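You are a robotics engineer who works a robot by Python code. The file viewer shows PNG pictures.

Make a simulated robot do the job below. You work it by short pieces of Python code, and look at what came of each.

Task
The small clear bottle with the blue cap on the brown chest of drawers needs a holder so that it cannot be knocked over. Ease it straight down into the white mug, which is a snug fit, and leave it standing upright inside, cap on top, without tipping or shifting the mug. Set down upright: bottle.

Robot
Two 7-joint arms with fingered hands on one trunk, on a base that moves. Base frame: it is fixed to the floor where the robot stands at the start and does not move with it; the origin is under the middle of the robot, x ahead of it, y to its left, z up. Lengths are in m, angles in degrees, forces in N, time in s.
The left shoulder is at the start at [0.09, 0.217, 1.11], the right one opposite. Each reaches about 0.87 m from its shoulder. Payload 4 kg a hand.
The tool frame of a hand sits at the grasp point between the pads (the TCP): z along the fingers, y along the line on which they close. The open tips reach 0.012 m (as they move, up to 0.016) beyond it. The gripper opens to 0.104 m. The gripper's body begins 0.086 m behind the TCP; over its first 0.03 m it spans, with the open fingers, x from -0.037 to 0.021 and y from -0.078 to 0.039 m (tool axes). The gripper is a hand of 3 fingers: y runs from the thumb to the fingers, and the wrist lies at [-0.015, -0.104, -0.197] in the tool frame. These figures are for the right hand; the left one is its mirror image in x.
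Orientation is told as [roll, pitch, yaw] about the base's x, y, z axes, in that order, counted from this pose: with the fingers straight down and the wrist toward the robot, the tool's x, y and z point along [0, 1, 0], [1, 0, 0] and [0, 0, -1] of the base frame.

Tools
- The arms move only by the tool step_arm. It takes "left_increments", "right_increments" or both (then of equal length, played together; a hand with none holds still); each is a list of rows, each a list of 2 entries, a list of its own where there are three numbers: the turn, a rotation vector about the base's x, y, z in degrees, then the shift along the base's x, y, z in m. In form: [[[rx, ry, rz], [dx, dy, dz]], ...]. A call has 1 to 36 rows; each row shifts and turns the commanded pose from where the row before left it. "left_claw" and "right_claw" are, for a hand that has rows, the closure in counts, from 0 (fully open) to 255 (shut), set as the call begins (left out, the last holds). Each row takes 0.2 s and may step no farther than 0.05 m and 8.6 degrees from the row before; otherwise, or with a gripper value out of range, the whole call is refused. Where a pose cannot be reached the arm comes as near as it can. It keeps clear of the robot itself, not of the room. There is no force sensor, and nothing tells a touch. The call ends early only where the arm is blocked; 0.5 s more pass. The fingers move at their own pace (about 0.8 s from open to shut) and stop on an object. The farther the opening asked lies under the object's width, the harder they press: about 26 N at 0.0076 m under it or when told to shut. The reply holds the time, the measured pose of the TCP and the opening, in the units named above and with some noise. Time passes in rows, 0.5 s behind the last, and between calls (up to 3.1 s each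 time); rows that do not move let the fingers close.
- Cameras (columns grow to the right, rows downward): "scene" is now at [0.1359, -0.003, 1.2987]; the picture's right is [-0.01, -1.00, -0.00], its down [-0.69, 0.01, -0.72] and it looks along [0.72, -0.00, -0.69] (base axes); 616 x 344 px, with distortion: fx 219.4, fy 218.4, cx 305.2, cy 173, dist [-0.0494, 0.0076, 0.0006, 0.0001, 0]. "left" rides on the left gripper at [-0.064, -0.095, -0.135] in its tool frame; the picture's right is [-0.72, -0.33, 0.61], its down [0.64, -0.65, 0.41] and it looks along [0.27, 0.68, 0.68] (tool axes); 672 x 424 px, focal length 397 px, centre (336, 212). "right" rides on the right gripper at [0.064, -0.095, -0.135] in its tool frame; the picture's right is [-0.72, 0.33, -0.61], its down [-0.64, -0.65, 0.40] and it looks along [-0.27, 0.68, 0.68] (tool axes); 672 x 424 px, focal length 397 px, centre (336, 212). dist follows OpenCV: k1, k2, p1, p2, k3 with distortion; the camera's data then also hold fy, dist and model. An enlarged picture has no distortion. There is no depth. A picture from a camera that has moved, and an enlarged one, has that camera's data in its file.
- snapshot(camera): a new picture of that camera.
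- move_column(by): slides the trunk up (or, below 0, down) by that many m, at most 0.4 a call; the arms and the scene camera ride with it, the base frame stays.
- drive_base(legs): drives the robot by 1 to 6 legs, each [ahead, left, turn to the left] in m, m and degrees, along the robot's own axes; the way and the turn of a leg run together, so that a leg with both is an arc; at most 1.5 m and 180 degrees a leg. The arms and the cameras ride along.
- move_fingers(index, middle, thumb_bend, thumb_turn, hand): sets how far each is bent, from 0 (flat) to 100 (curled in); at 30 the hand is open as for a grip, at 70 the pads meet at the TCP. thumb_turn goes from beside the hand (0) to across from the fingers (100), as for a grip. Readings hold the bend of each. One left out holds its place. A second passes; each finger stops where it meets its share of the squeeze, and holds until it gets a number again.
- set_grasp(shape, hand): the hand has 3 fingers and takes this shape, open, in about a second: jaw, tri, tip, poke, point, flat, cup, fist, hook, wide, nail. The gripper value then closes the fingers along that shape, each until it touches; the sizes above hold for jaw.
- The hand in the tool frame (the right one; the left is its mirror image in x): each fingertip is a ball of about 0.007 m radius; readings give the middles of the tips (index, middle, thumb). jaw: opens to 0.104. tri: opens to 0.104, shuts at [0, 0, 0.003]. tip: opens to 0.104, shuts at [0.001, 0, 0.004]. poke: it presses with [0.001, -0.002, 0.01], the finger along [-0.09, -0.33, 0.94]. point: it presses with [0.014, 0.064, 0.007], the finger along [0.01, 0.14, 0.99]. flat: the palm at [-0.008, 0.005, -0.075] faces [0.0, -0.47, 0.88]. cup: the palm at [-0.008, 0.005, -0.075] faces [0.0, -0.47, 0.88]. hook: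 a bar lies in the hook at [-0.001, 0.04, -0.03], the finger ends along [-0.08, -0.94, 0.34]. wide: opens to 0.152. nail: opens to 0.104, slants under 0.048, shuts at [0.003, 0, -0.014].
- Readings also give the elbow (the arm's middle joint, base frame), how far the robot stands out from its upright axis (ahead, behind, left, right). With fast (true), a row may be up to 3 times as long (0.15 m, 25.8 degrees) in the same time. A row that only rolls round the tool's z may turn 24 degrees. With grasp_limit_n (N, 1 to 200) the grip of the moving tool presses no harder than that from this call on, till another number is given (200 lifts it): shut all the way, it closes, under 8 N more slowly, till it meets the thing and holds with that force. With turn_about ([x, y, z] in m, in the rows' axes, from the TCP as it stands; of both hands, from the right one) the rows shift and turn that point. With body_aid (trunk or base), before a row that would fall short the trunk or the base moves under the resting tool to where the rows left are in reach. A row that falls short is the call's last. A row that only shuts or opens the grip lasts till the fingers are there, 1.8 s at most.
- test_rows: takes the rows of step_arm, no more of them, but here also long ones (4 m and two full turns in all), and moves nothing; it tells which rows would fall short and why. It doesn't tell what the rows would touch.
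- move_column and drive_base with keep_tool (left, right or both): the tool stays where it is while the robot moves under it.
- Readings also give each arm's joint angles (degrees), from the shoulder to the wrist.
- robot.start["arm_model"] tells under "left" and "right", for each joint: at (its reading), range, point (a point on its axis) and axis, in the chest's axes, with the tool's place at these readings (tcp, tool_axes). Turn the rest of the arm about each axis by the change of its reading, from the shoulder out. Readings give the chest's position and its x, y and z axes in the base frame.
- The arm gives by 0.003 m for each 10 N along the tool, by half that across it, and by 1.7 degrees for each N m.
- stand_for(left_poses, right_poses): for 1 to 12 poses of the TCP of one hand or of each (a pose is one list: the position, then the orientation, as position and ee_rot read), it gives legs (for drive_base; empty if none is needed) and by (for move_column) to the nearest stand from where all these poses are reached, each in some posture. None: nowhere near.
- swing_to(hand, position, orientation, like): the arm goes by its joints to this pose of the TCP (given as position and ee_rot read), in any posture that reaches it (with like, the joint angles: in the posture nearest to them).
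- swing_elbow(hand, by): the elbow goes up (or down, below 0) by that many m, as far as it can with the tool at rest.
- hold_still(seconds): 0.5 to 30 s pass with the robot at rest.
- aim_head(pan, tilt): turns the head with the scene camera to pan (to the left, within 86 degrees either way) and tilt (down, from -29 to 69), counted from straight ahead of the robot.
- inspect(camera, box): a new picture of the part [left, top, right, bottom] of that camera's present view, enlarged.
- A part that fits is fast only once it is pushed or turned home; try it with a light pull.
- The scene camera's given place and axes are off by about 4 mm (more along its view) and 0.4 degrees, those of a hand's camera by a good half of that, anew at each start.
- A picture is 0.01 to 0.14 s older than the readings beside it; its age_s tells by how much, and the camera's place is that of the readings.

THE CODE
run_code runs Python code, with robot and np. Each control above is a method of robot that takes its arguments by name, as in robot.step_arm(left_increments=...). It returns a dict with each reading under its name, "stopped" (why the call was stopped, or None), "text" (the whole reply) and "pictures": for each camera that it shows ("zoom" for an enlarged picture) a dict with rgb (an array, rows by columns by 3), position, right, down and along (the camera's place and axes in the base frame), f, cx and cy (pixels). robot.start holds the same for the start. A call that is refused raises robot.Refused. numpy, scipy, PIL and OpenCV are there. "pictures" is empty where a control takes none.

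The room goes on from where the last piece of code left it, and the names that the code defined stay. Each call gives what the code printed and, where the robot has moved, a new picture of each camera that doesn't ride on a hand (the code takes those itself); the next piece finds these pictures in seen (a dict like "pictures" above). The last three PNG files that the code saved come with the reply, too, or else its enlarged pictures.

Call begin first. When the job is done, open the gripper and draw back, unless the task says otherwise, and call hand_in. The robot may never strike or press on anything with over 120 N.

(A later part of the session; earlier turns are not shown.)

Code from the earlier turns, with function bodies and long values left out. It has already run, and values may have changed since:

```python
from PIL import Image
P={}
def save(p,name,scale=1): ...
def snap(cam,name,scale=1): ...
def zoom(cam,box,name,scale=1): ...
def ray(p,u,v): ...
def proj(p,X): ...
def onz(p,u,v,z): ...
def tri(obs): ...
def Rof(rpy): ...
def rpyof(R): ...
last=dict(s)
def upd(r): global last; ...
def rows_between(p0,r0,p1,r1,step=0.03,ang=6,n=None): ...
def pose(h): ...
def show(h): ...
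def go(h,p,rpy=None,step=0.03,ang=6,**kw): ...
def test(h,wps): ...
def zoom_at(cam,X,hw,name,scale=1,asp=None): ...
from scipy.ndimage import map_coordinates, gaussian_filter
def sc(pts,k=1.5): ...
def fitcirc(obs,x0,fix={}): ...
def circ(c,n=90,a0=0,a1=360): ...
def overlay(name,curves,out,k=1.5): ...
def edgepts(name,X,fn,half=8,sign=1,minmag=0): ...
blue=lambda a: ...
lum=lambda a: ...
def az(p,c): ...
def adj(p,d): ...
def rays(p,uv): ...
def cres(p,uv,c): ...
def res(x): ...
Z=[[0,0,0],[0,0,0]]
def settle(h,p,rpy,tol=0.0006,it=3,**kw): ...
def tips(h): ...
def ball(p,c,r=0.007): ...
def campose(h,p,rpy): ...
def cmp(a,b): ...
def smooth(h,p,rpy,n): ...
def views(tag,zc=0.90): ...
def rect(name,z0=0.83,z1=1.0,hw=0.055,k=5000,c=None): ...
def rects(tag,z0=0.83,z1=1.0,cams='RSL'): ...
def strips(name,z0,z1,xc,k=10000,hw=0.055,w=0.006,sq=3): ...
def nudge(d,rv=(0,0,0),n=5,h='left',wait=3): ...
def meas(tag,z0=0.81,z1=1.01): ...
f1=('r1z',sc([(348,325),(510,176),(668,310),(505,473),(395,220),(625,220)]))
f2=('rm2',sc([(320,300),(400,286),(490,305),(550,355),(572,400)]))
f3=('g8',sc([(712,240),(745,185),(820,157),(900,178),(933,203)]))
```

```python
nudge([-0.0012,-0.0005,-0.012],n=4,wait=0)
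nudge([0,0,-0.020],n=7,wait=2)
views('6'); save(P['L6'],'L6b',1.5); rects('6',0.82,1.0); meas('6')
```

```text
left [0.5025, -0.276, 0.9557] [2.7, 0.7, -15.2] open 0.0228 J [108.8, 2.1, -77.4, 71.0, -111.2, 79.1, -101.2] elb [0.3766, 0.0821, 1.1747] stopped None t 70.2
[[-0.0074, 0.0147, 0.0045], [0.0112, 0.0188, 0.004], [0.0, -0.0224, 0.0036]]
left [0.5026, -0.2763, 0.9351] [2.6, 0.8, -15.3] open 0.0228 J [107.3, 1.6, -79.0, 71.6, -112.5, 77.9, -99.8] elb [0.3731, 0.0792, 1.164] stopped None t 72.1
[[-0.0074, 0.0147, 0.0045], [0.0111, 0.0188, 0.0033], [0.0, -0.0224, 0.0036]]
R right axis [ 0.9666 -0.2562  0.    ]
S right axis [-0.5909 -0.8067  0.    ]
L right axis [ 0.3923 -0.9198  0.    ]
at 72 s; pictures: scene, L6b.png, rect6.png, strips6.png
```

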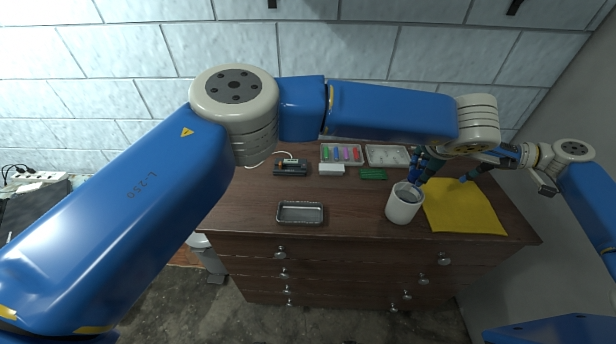

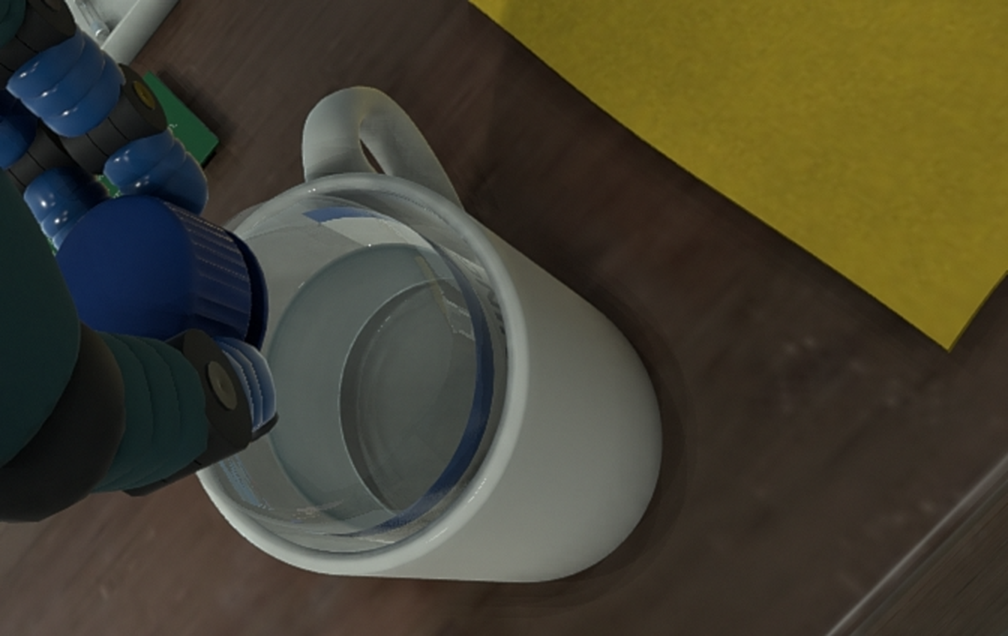

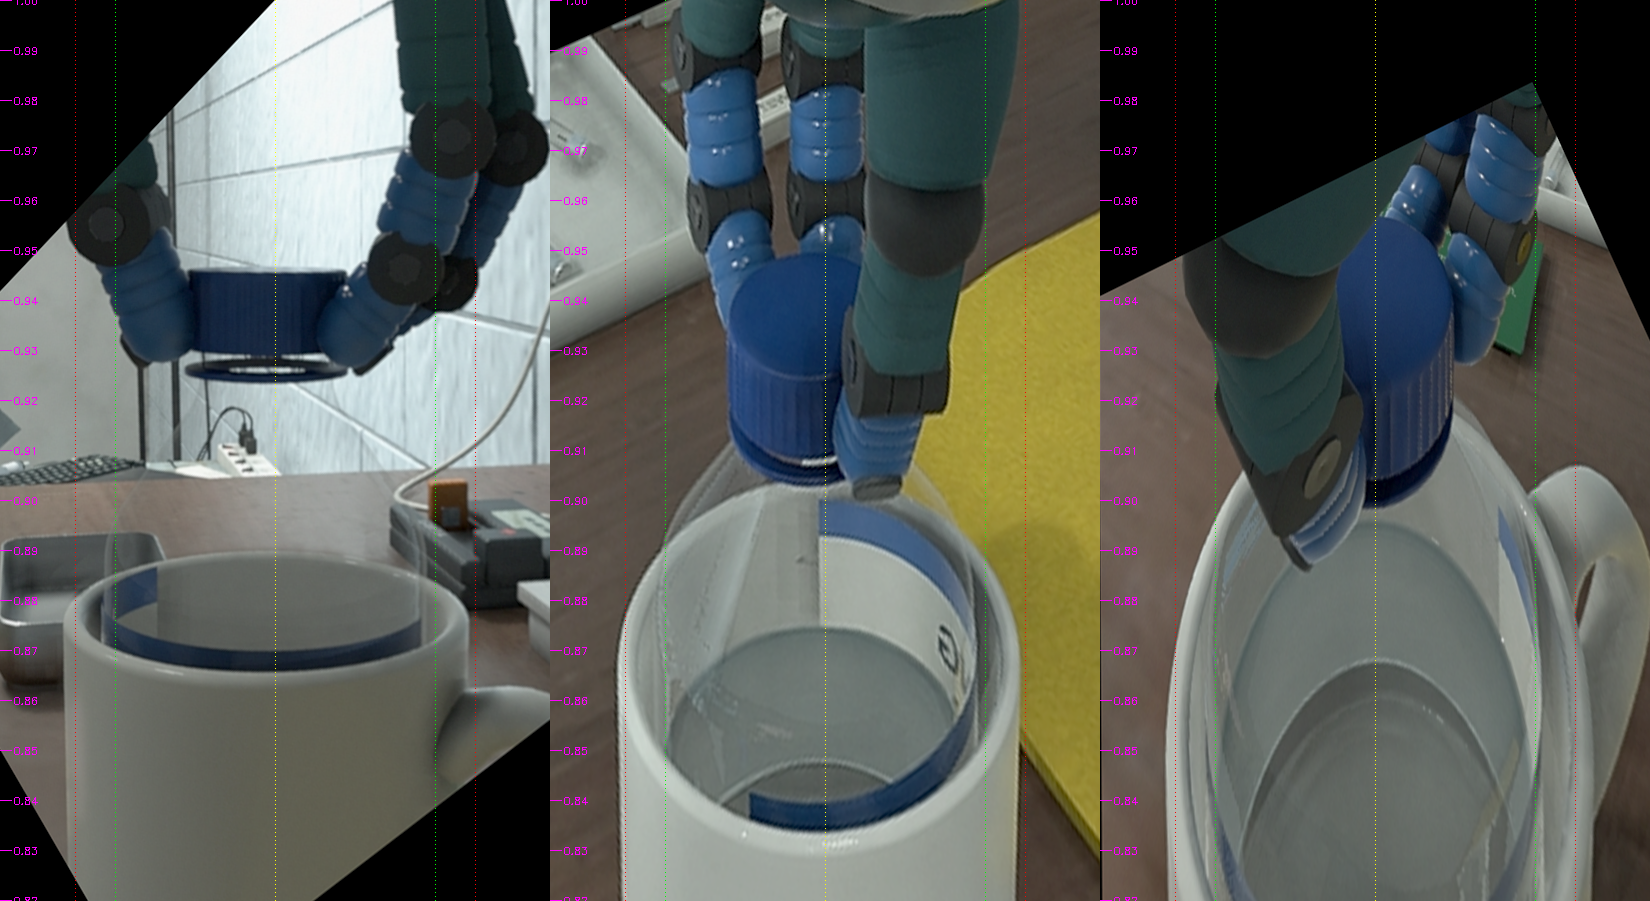

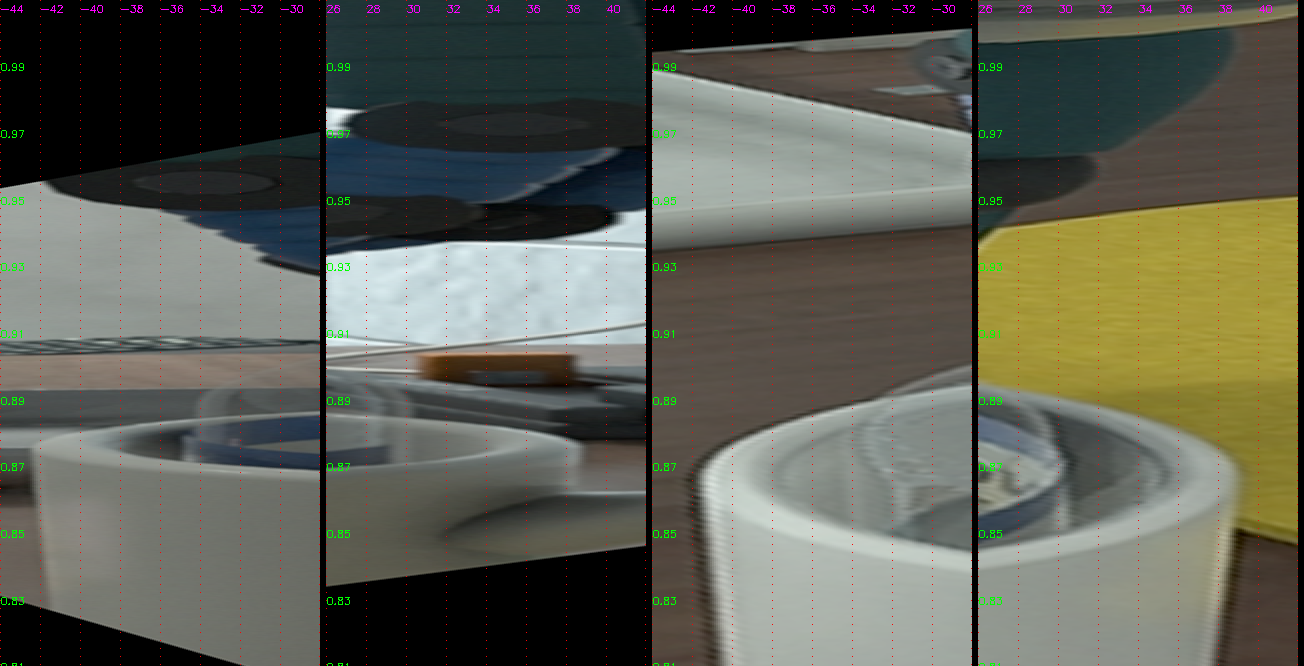

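```python
def capz(name):
    im,e,xs,zs=rect(name,0.85,0.97,k=10000,hw=0.008); a=im.astype(float).mean(1)
    L=gaussian_filter(a.mean(1),2); g=np.gradient(L)
    m=(zs>0.92)&(zs<0.96); i=np.where(m)[0][np.argmin(g[m])]
    m2=(zs>0.858)&(zs<0.869); j=np.where(m2)[0][np.argmax(L[m2])]
    return round(zs[i],4),round(zs[j],4),round(zs[i]-zs[j],4)
print(capz('R5'),capz('R6'),last['left_position'])
for i in range(3):
    nudge([0,0,-0.0025],n=2,wait=1)
    P['Rt']=robot.inspect(camera='right',box=[0,0,380,240])['pictures']['zoom']
    print('   cap top, rim, diff',capz('Rt'),'cap-tcp',round(capz('Rt')[0]-last['left_position'][2],4))
zoom('left',[292,184,672,424],'L7',1.5); save(P['Rt'],'R7',1.5)
```

```text
(np.float64(0.9588), np.float64(0.8633), np.float64(0.0955)) (np.float64(0.9456), np.float64(0.8651), np.float64(0.0805)) [0.5026, -0.2763, 0.9351]
left [0.5015, -0.2762, 0.9313] [2.6, 0.7, -15.3] open 0.0228 J [107.2, 1.4, -79.3, 71.6, -112.6, 77.7, -99.6] elb [0.3761, 0.0796, 1.1634] stopped None t 72.8
[[-0.0074, 0.0147, 0.0045], [0.0115, 0.0188, 0.0037], [0.0, -0.0224, 0.0036]]
   cap top, rim, diff (np.float64(0.9427), np.float64(0.865), np.float64(0.0777)) cap-tcp 0.0114
left [0.5025, -0.2764, 0.9311] [2.5, 0.8, -15.3] open 0.0229 J [107.0, 1.4, -79.4, 71.7, -112.8, 77.6, -99.5] elb [0.3747, 0.0795, 1.1634] stopped None t 73.9
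[[-0.0074, 0.0147, 0.0045], [0.0101, 0.0188, 0.0028], [-0.0014, -0.0227, 0.003]]
   cap top, rim, diff (np.float64(0.9207), np.float64(0.8651), np.float64(0.0556)) cap-tcp -0.0104
left [0.5029, -0.2757, 0.9282] [2.6, 0.8, -15.2] open 0.0229 J [106.9, 1.2, -79.6, 71.4, -112.9, 77.4, -99.5] elb [0.3732, 0.0783, 1.1607] stopped None t 74.9
[[-0.0074, 0.0147, 0.0045], [0.0101, 0.0188, 0.0028], [-0.0014, -0.0227, 0.003]]
   cap top, rim, diff (np.float64(0.9379), np.float64(0.8651), np.float64(0.0728)) cap-tcp 0.0097
at 75 s; pictures: scene, L7.png, R7.png
```

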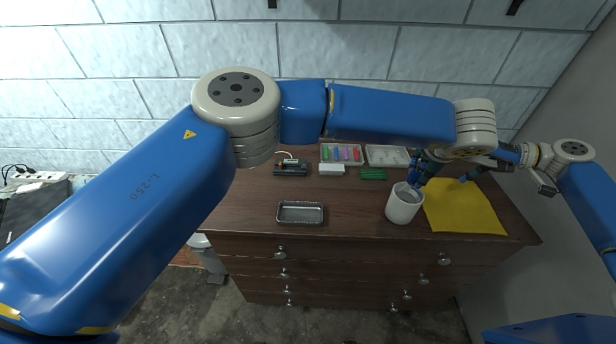

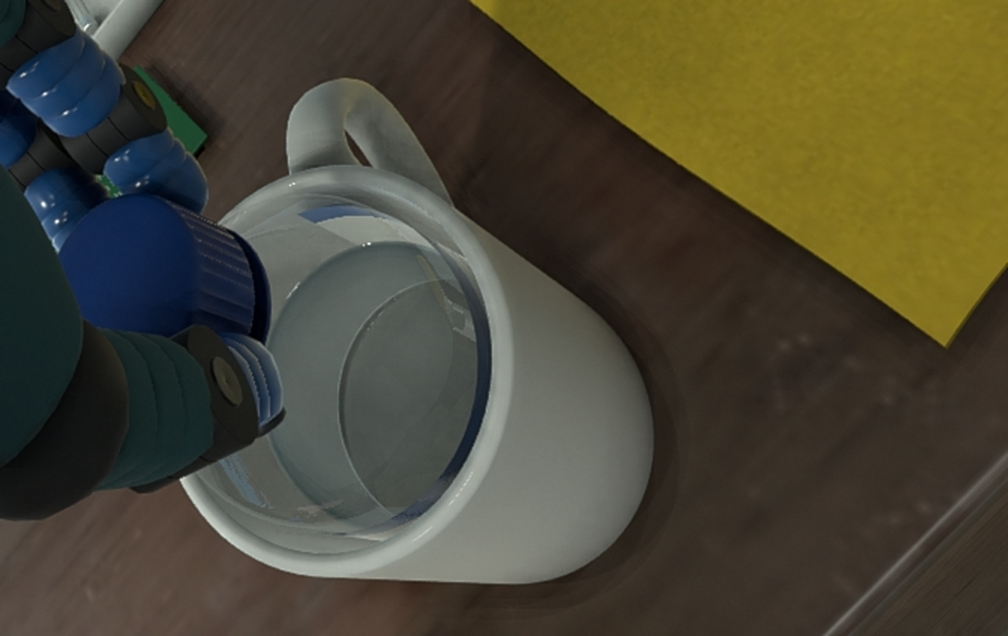

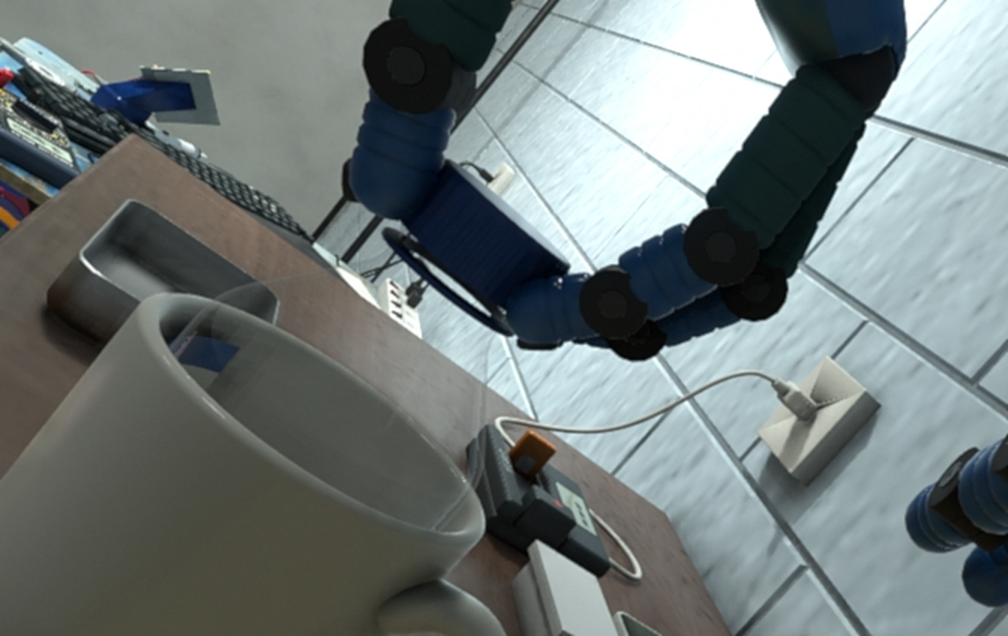

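```python
ref=dict(P['Rt'])
def captop():
    p=robot.inspect(camera='right',box=[0,0,380,240])['pictures']['zoom']
    q=dict(ref); q['rgb']=p['rgb']; P['Rt']=q
    im,e,xs,zs=rect('Rt',0.90,0.95,k=10000,hw=0.006); a=im.astype(float).mean(1)
    L=gaussian_filter(a.mean(1),1); thr=(L.max()+L.min())/2
    i=np.argmax(L<thr); return round(float(zs[i]),4)
prev=captop(); print(prev)
for i in range(6):
    nudge([0,0,-0.002],n=2,wait=1)
    z=captop(); print('   cap top',z,'drop',round(prev-z,4))
    if prev-z<0.0008: break
    prev=z
zoom('left',[292,184,672,424],'L8',1.5); save(P['Rt'],'R8',1.5)
```

```text
0.938
left [0.5016, -0.2778, 0.9254] [2.5, 0.8, -15.2] open 0.0229 J [106.7, 1.0, -79.8, 71.4, -113.0, 77.3, -99.3] elb [0.3762, 0.0787, 1.1612] stopped None t 76.0
[[-0.0065, 0.0146, 0.0036], [0.0101, 0.0188, 0.0028], [0.0004, -0.0212, 0.0029]]
   cap top 0.9359 drop 0.0021
left [0.5026, -0.2775, 0.9238] [2.6, 0.6, -15.2] open 0.0229 J [106.6, 1.0, -80.0, 71.4, -113.2, 77.1, -99.2] elb [0.3761, 0.0802, 1.161] stopped None t 77.0
[[-0.0065, 0.0146, 0.0036], [0.0101, 0.0188, 0.0028], [0.0004, -0.0212, 0.0029]]
   cap top 0.9339 drop 0.002
left [0.5019, -0.276, 0.9223] [2.6, 0.6, -15.2] open 0.0237 J [106.5, 1.1, -80.1, 71.6, -113.3, 77.0, -99.0] elb [0.3729, 0.0785, 1.1615] stopped None t 77.7
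[[-0.0065, 0.0146, 0.0036], [0.0102, 0.019, 0.0028], [0.0004, -0.0212, 0.0029]]
   cap top 0.9329 drop 0.001
left [0.5019, -0.2763, 0.9219] [2.6, 0.6, -15.2] open 0.0234 J [106.4, 1.0, -80.1, 71.4, -113.3, 76.9, -99.1] elb [0.3751, 0.0797, 1.1592] stopped None t 78.4
[[-0.0065, 0.0146, 0.0036], [0.0102, 0.019, 0.0028], [0.0004, -0.0212, 0.0029]]
   cap top 0.9326 drop 0.0003
at 78 s; pictures: scene, L8.png, R8.png
```

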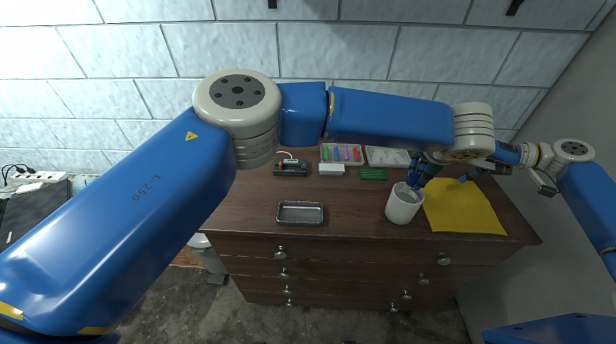

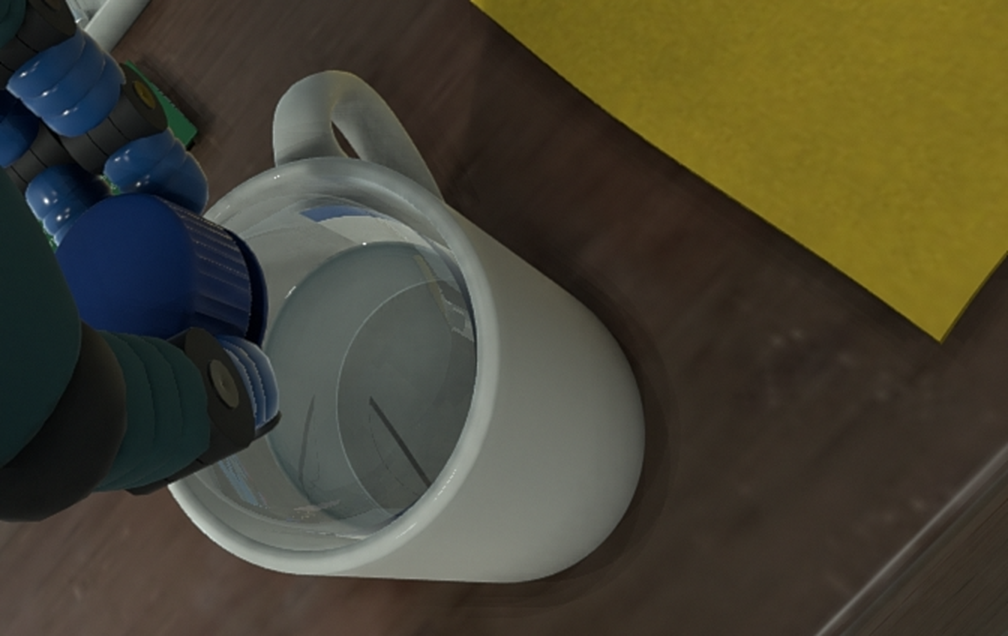

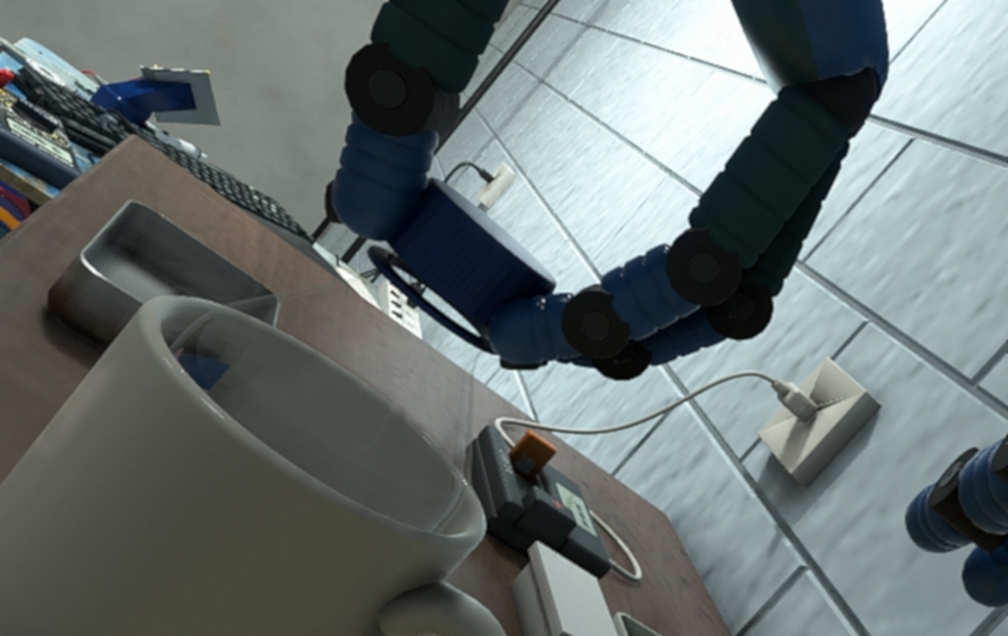

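```python
nudge([0,0,0.001],n=1,wait=1)
r=upd(robot.step_arm(left_increments=[Z]*3,left_claw=255,grasp_limit_n=5)); show('left')
r=upd(robot.step_arm(left_increments=[Z]*3,left_claw=160)); show('left')
r=upd(robot.step_arm(left_increments=[Z]*3,left_claw=90)); show('left')
print('cap top',captop()); save(P['Rt'],'R9',1.5)
zoom('left',[292,184,672,424],'L9',1.5)
```

```text
left [0.502, -0.2757, 0.9221] [2.6, 0.6, -15.2] open 0.0234 J [106.4, 1.1, -80.1, 71.6, -113.3, 77.0, -99.1] elb [0.3757, 0.077, 1.1594] stopped None t 79.1
[[-0.0065, 0.0146, 0.0036], [0.0102, 0.019, 0.0028], [0.0004, -0.0212, 0.0029]]
left [0.502, -0.276, 0.9221] [2.6, 0.7, -15.2] open 0.025 J [106.5, 1.0, -80.1, 71.5, -113.3, 77.0, -99.1] elb [0.3748, 0.0776, 1.1627] stopped None t 80.2
left [0.5024, -0.2761, 0.9205] [2.6, 0.7, -15.2] open 0.039 J [106.4, 1.0, -80.2, 71.5, -113.3, 77.0, -99.0] elb [0.3748, 0.0776, 1.1627] stopped None t 81.6
left [0.5024, -0.2761, 0.9205] [2.6, 0.7, -15.2] open 0.0678 J [106.4, 1.0, -80.2, 71.5, -113.3, 77.0, -99.0] elb [0.3748, 0.0776, 1.1627] stopped None t 82.8
cap top 0.9324
at 83 s; pictures: scene, R9.png, L9.png
```

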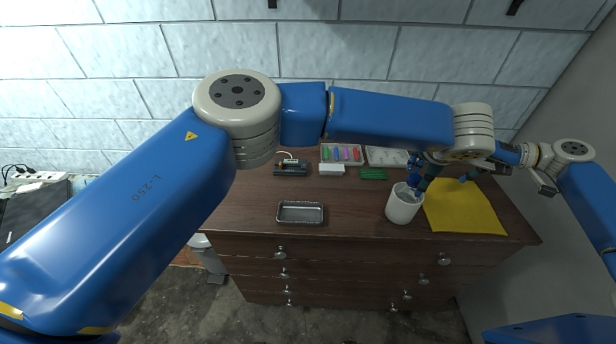

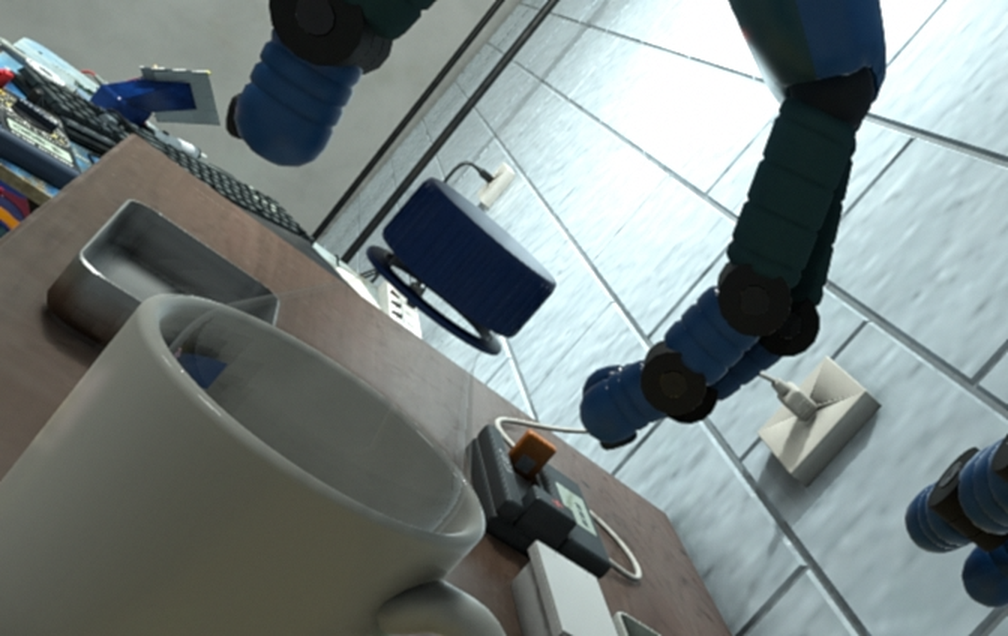

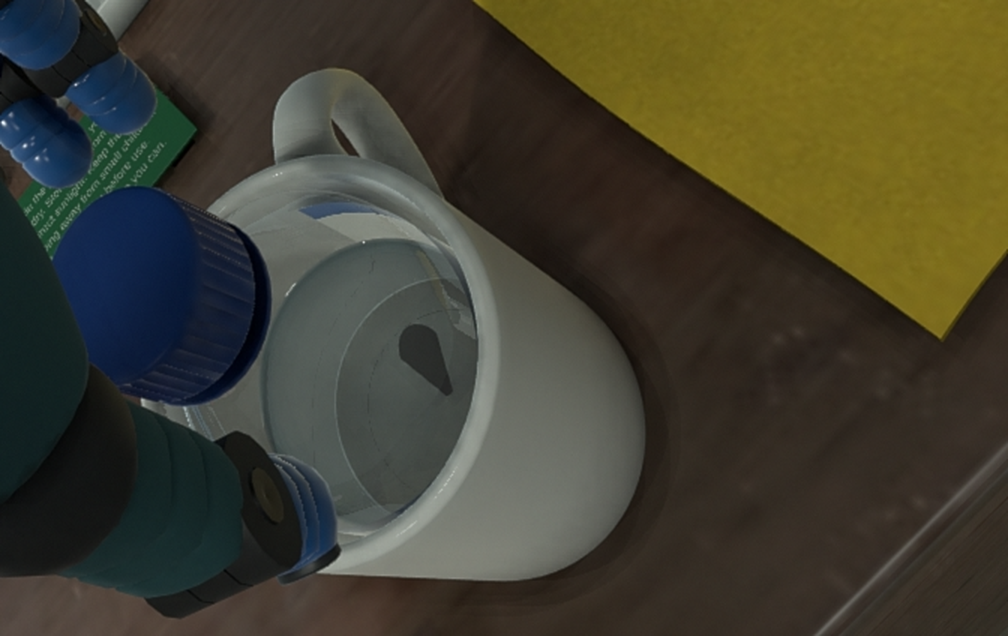

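```python
nudge([0,0,0.12],n=10,wait=0)
r=upd(robot.step_arm(left_increments=[Z]*2,left_claw=0,grasp_limit_n=200))
views('A'); rects('A',0.82,0.96,cams='RS')
go('left',[0.48,0.15,1.08],[0,0,0])
go('right',[0.55,-0.43,1.02],[0,-30,50])
go('right',[0.42,-0.47,1.07],[0,0,10])
p=zoom('scene',[360,165,460,245],'zend')
a=zoom('scene',[170,110,560,330],'zall')
Image.fromarray(np.vstack([np.hstack([p['rgb'],cmp(P['z2']['rgb'],p['rgb'])]),np.hstack([a['rgb'],cmp(P['z3']['rgb'],a['rgb'])])])).save('final.png')
zoom_at('right',[0.503,-0.273,0.86],130,'rend',1.5)
```

```text
left [0.5015, -0.2777, 1.041] [2.5, 0.7, -15.2] open 0.0678 J [115.1, 3.5, -71.0, 66.3, -106.2, 84.2, -107.6] elb [0.3613, 0.0737, 1.2138] stopped None t 85.4
[[-0.0062, 0.0414, 0.0032], [0.0112, 0.0412, 0.0041], [0.0, -0.0416, 0.0038]]
R right axis [ 0.9669 -0.2552  0.    ]
S right axis [-0.5909 -0.8068  0.    ]
left [0.4801, 0.1518, 1.0805] [-0.3, 0.0, 0.2] open 0.0968 J [93.8, 77.8, -57.9, 127.8, -95.7, 88.5, -107.2] elb [0.2644, 0.4652, 1.2121] stopped None t 97.3
right [0.5505, -0.4316, 1.0205] [-0.3, -29.8, 49.8] open 0.1034 J [12.5, 82.2, 5.8, 84.4, 134.2, -65.0, -57.2] elb [0.1346, -0.5373, 1.0519] stopped None t 98.6
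right [0.4192, -0.4704, 1.0701] [0.3, 0.0, 10.0] open 0.1034 J [-31.0, 89.8, 58.6, 109.3, 100.5, -79.5, 3.8] elb [0.0364, -0.5458, 1.1172] stopped None t 100.9
at 103 s; pictures: scene, zall.png, final.png, rend.png
```

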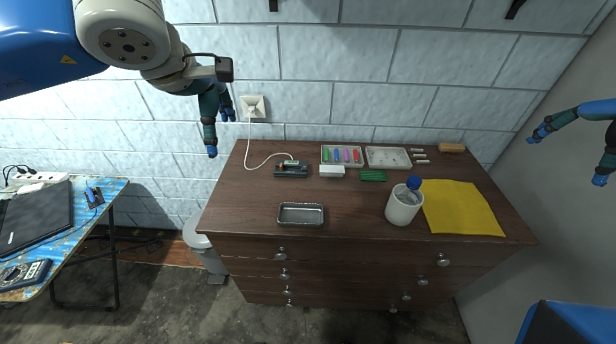

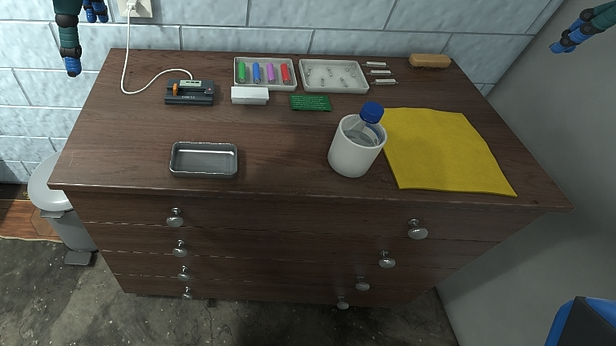

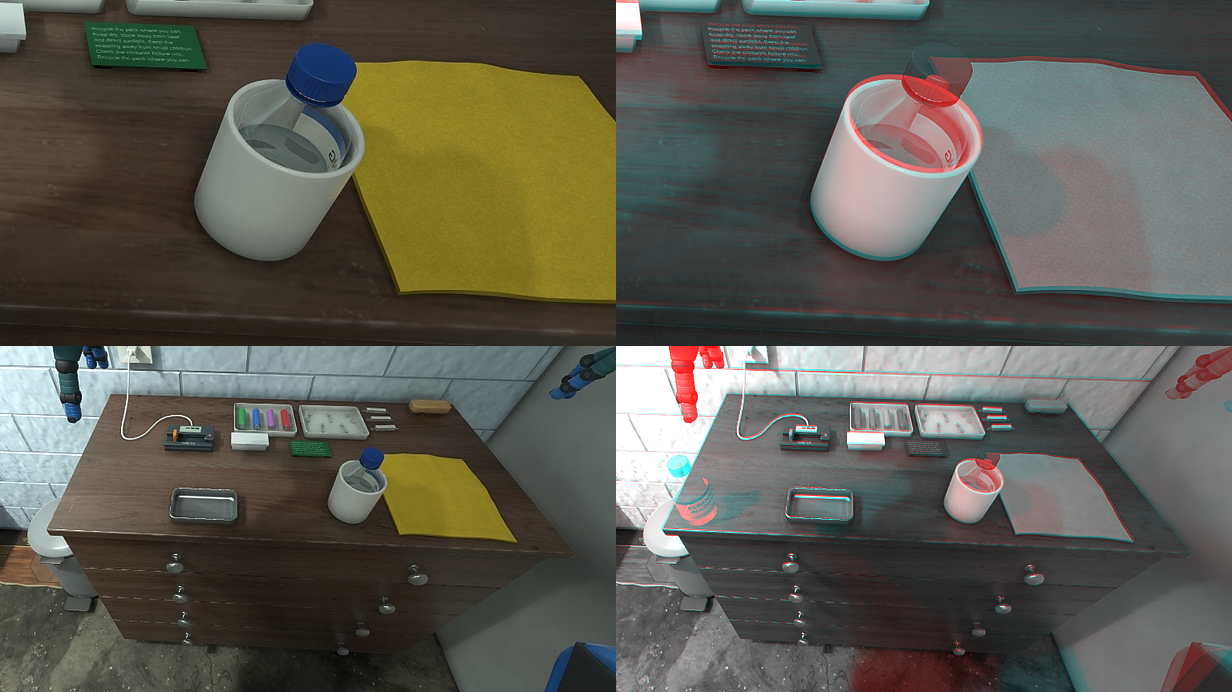

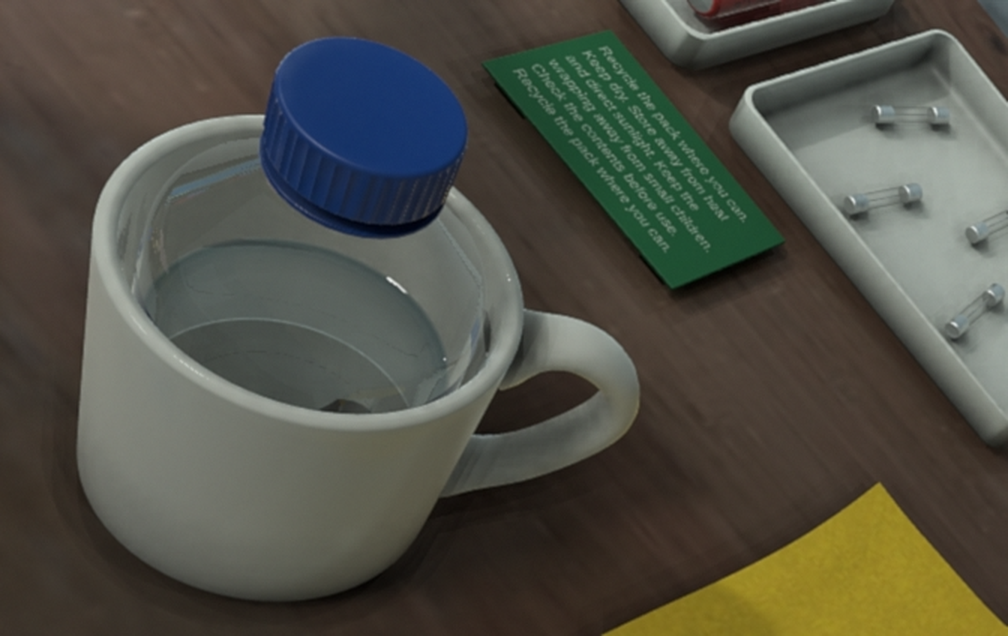

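View /workdir/runs/start0/rectA.png

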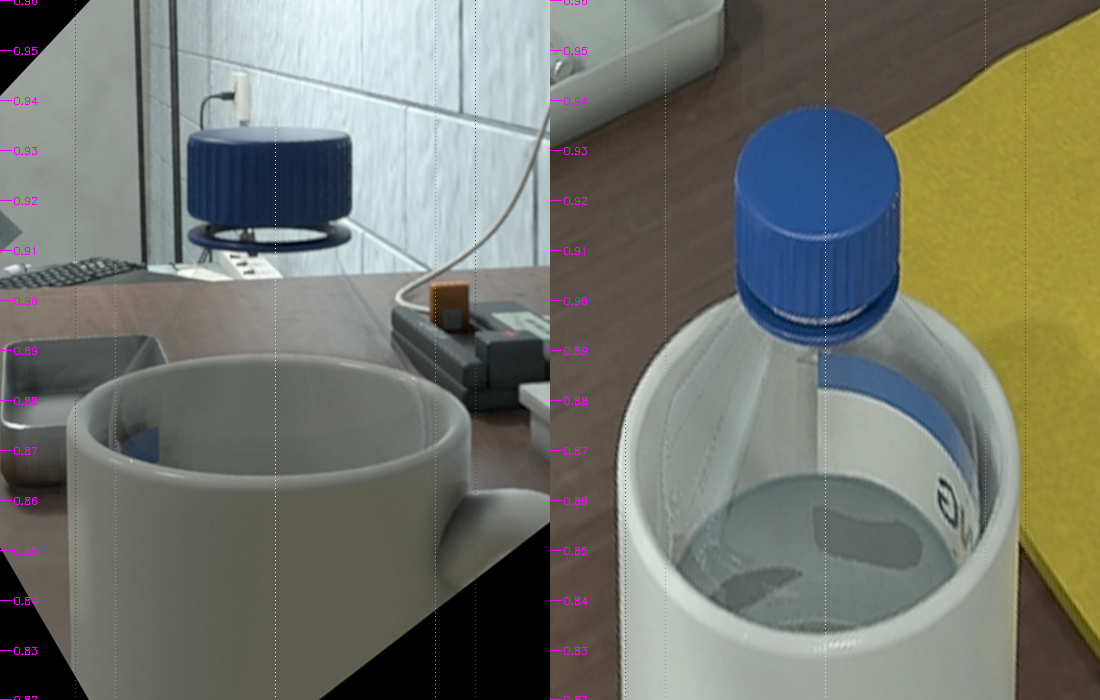

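Request:
hand_in()

```text
Handed in.
```

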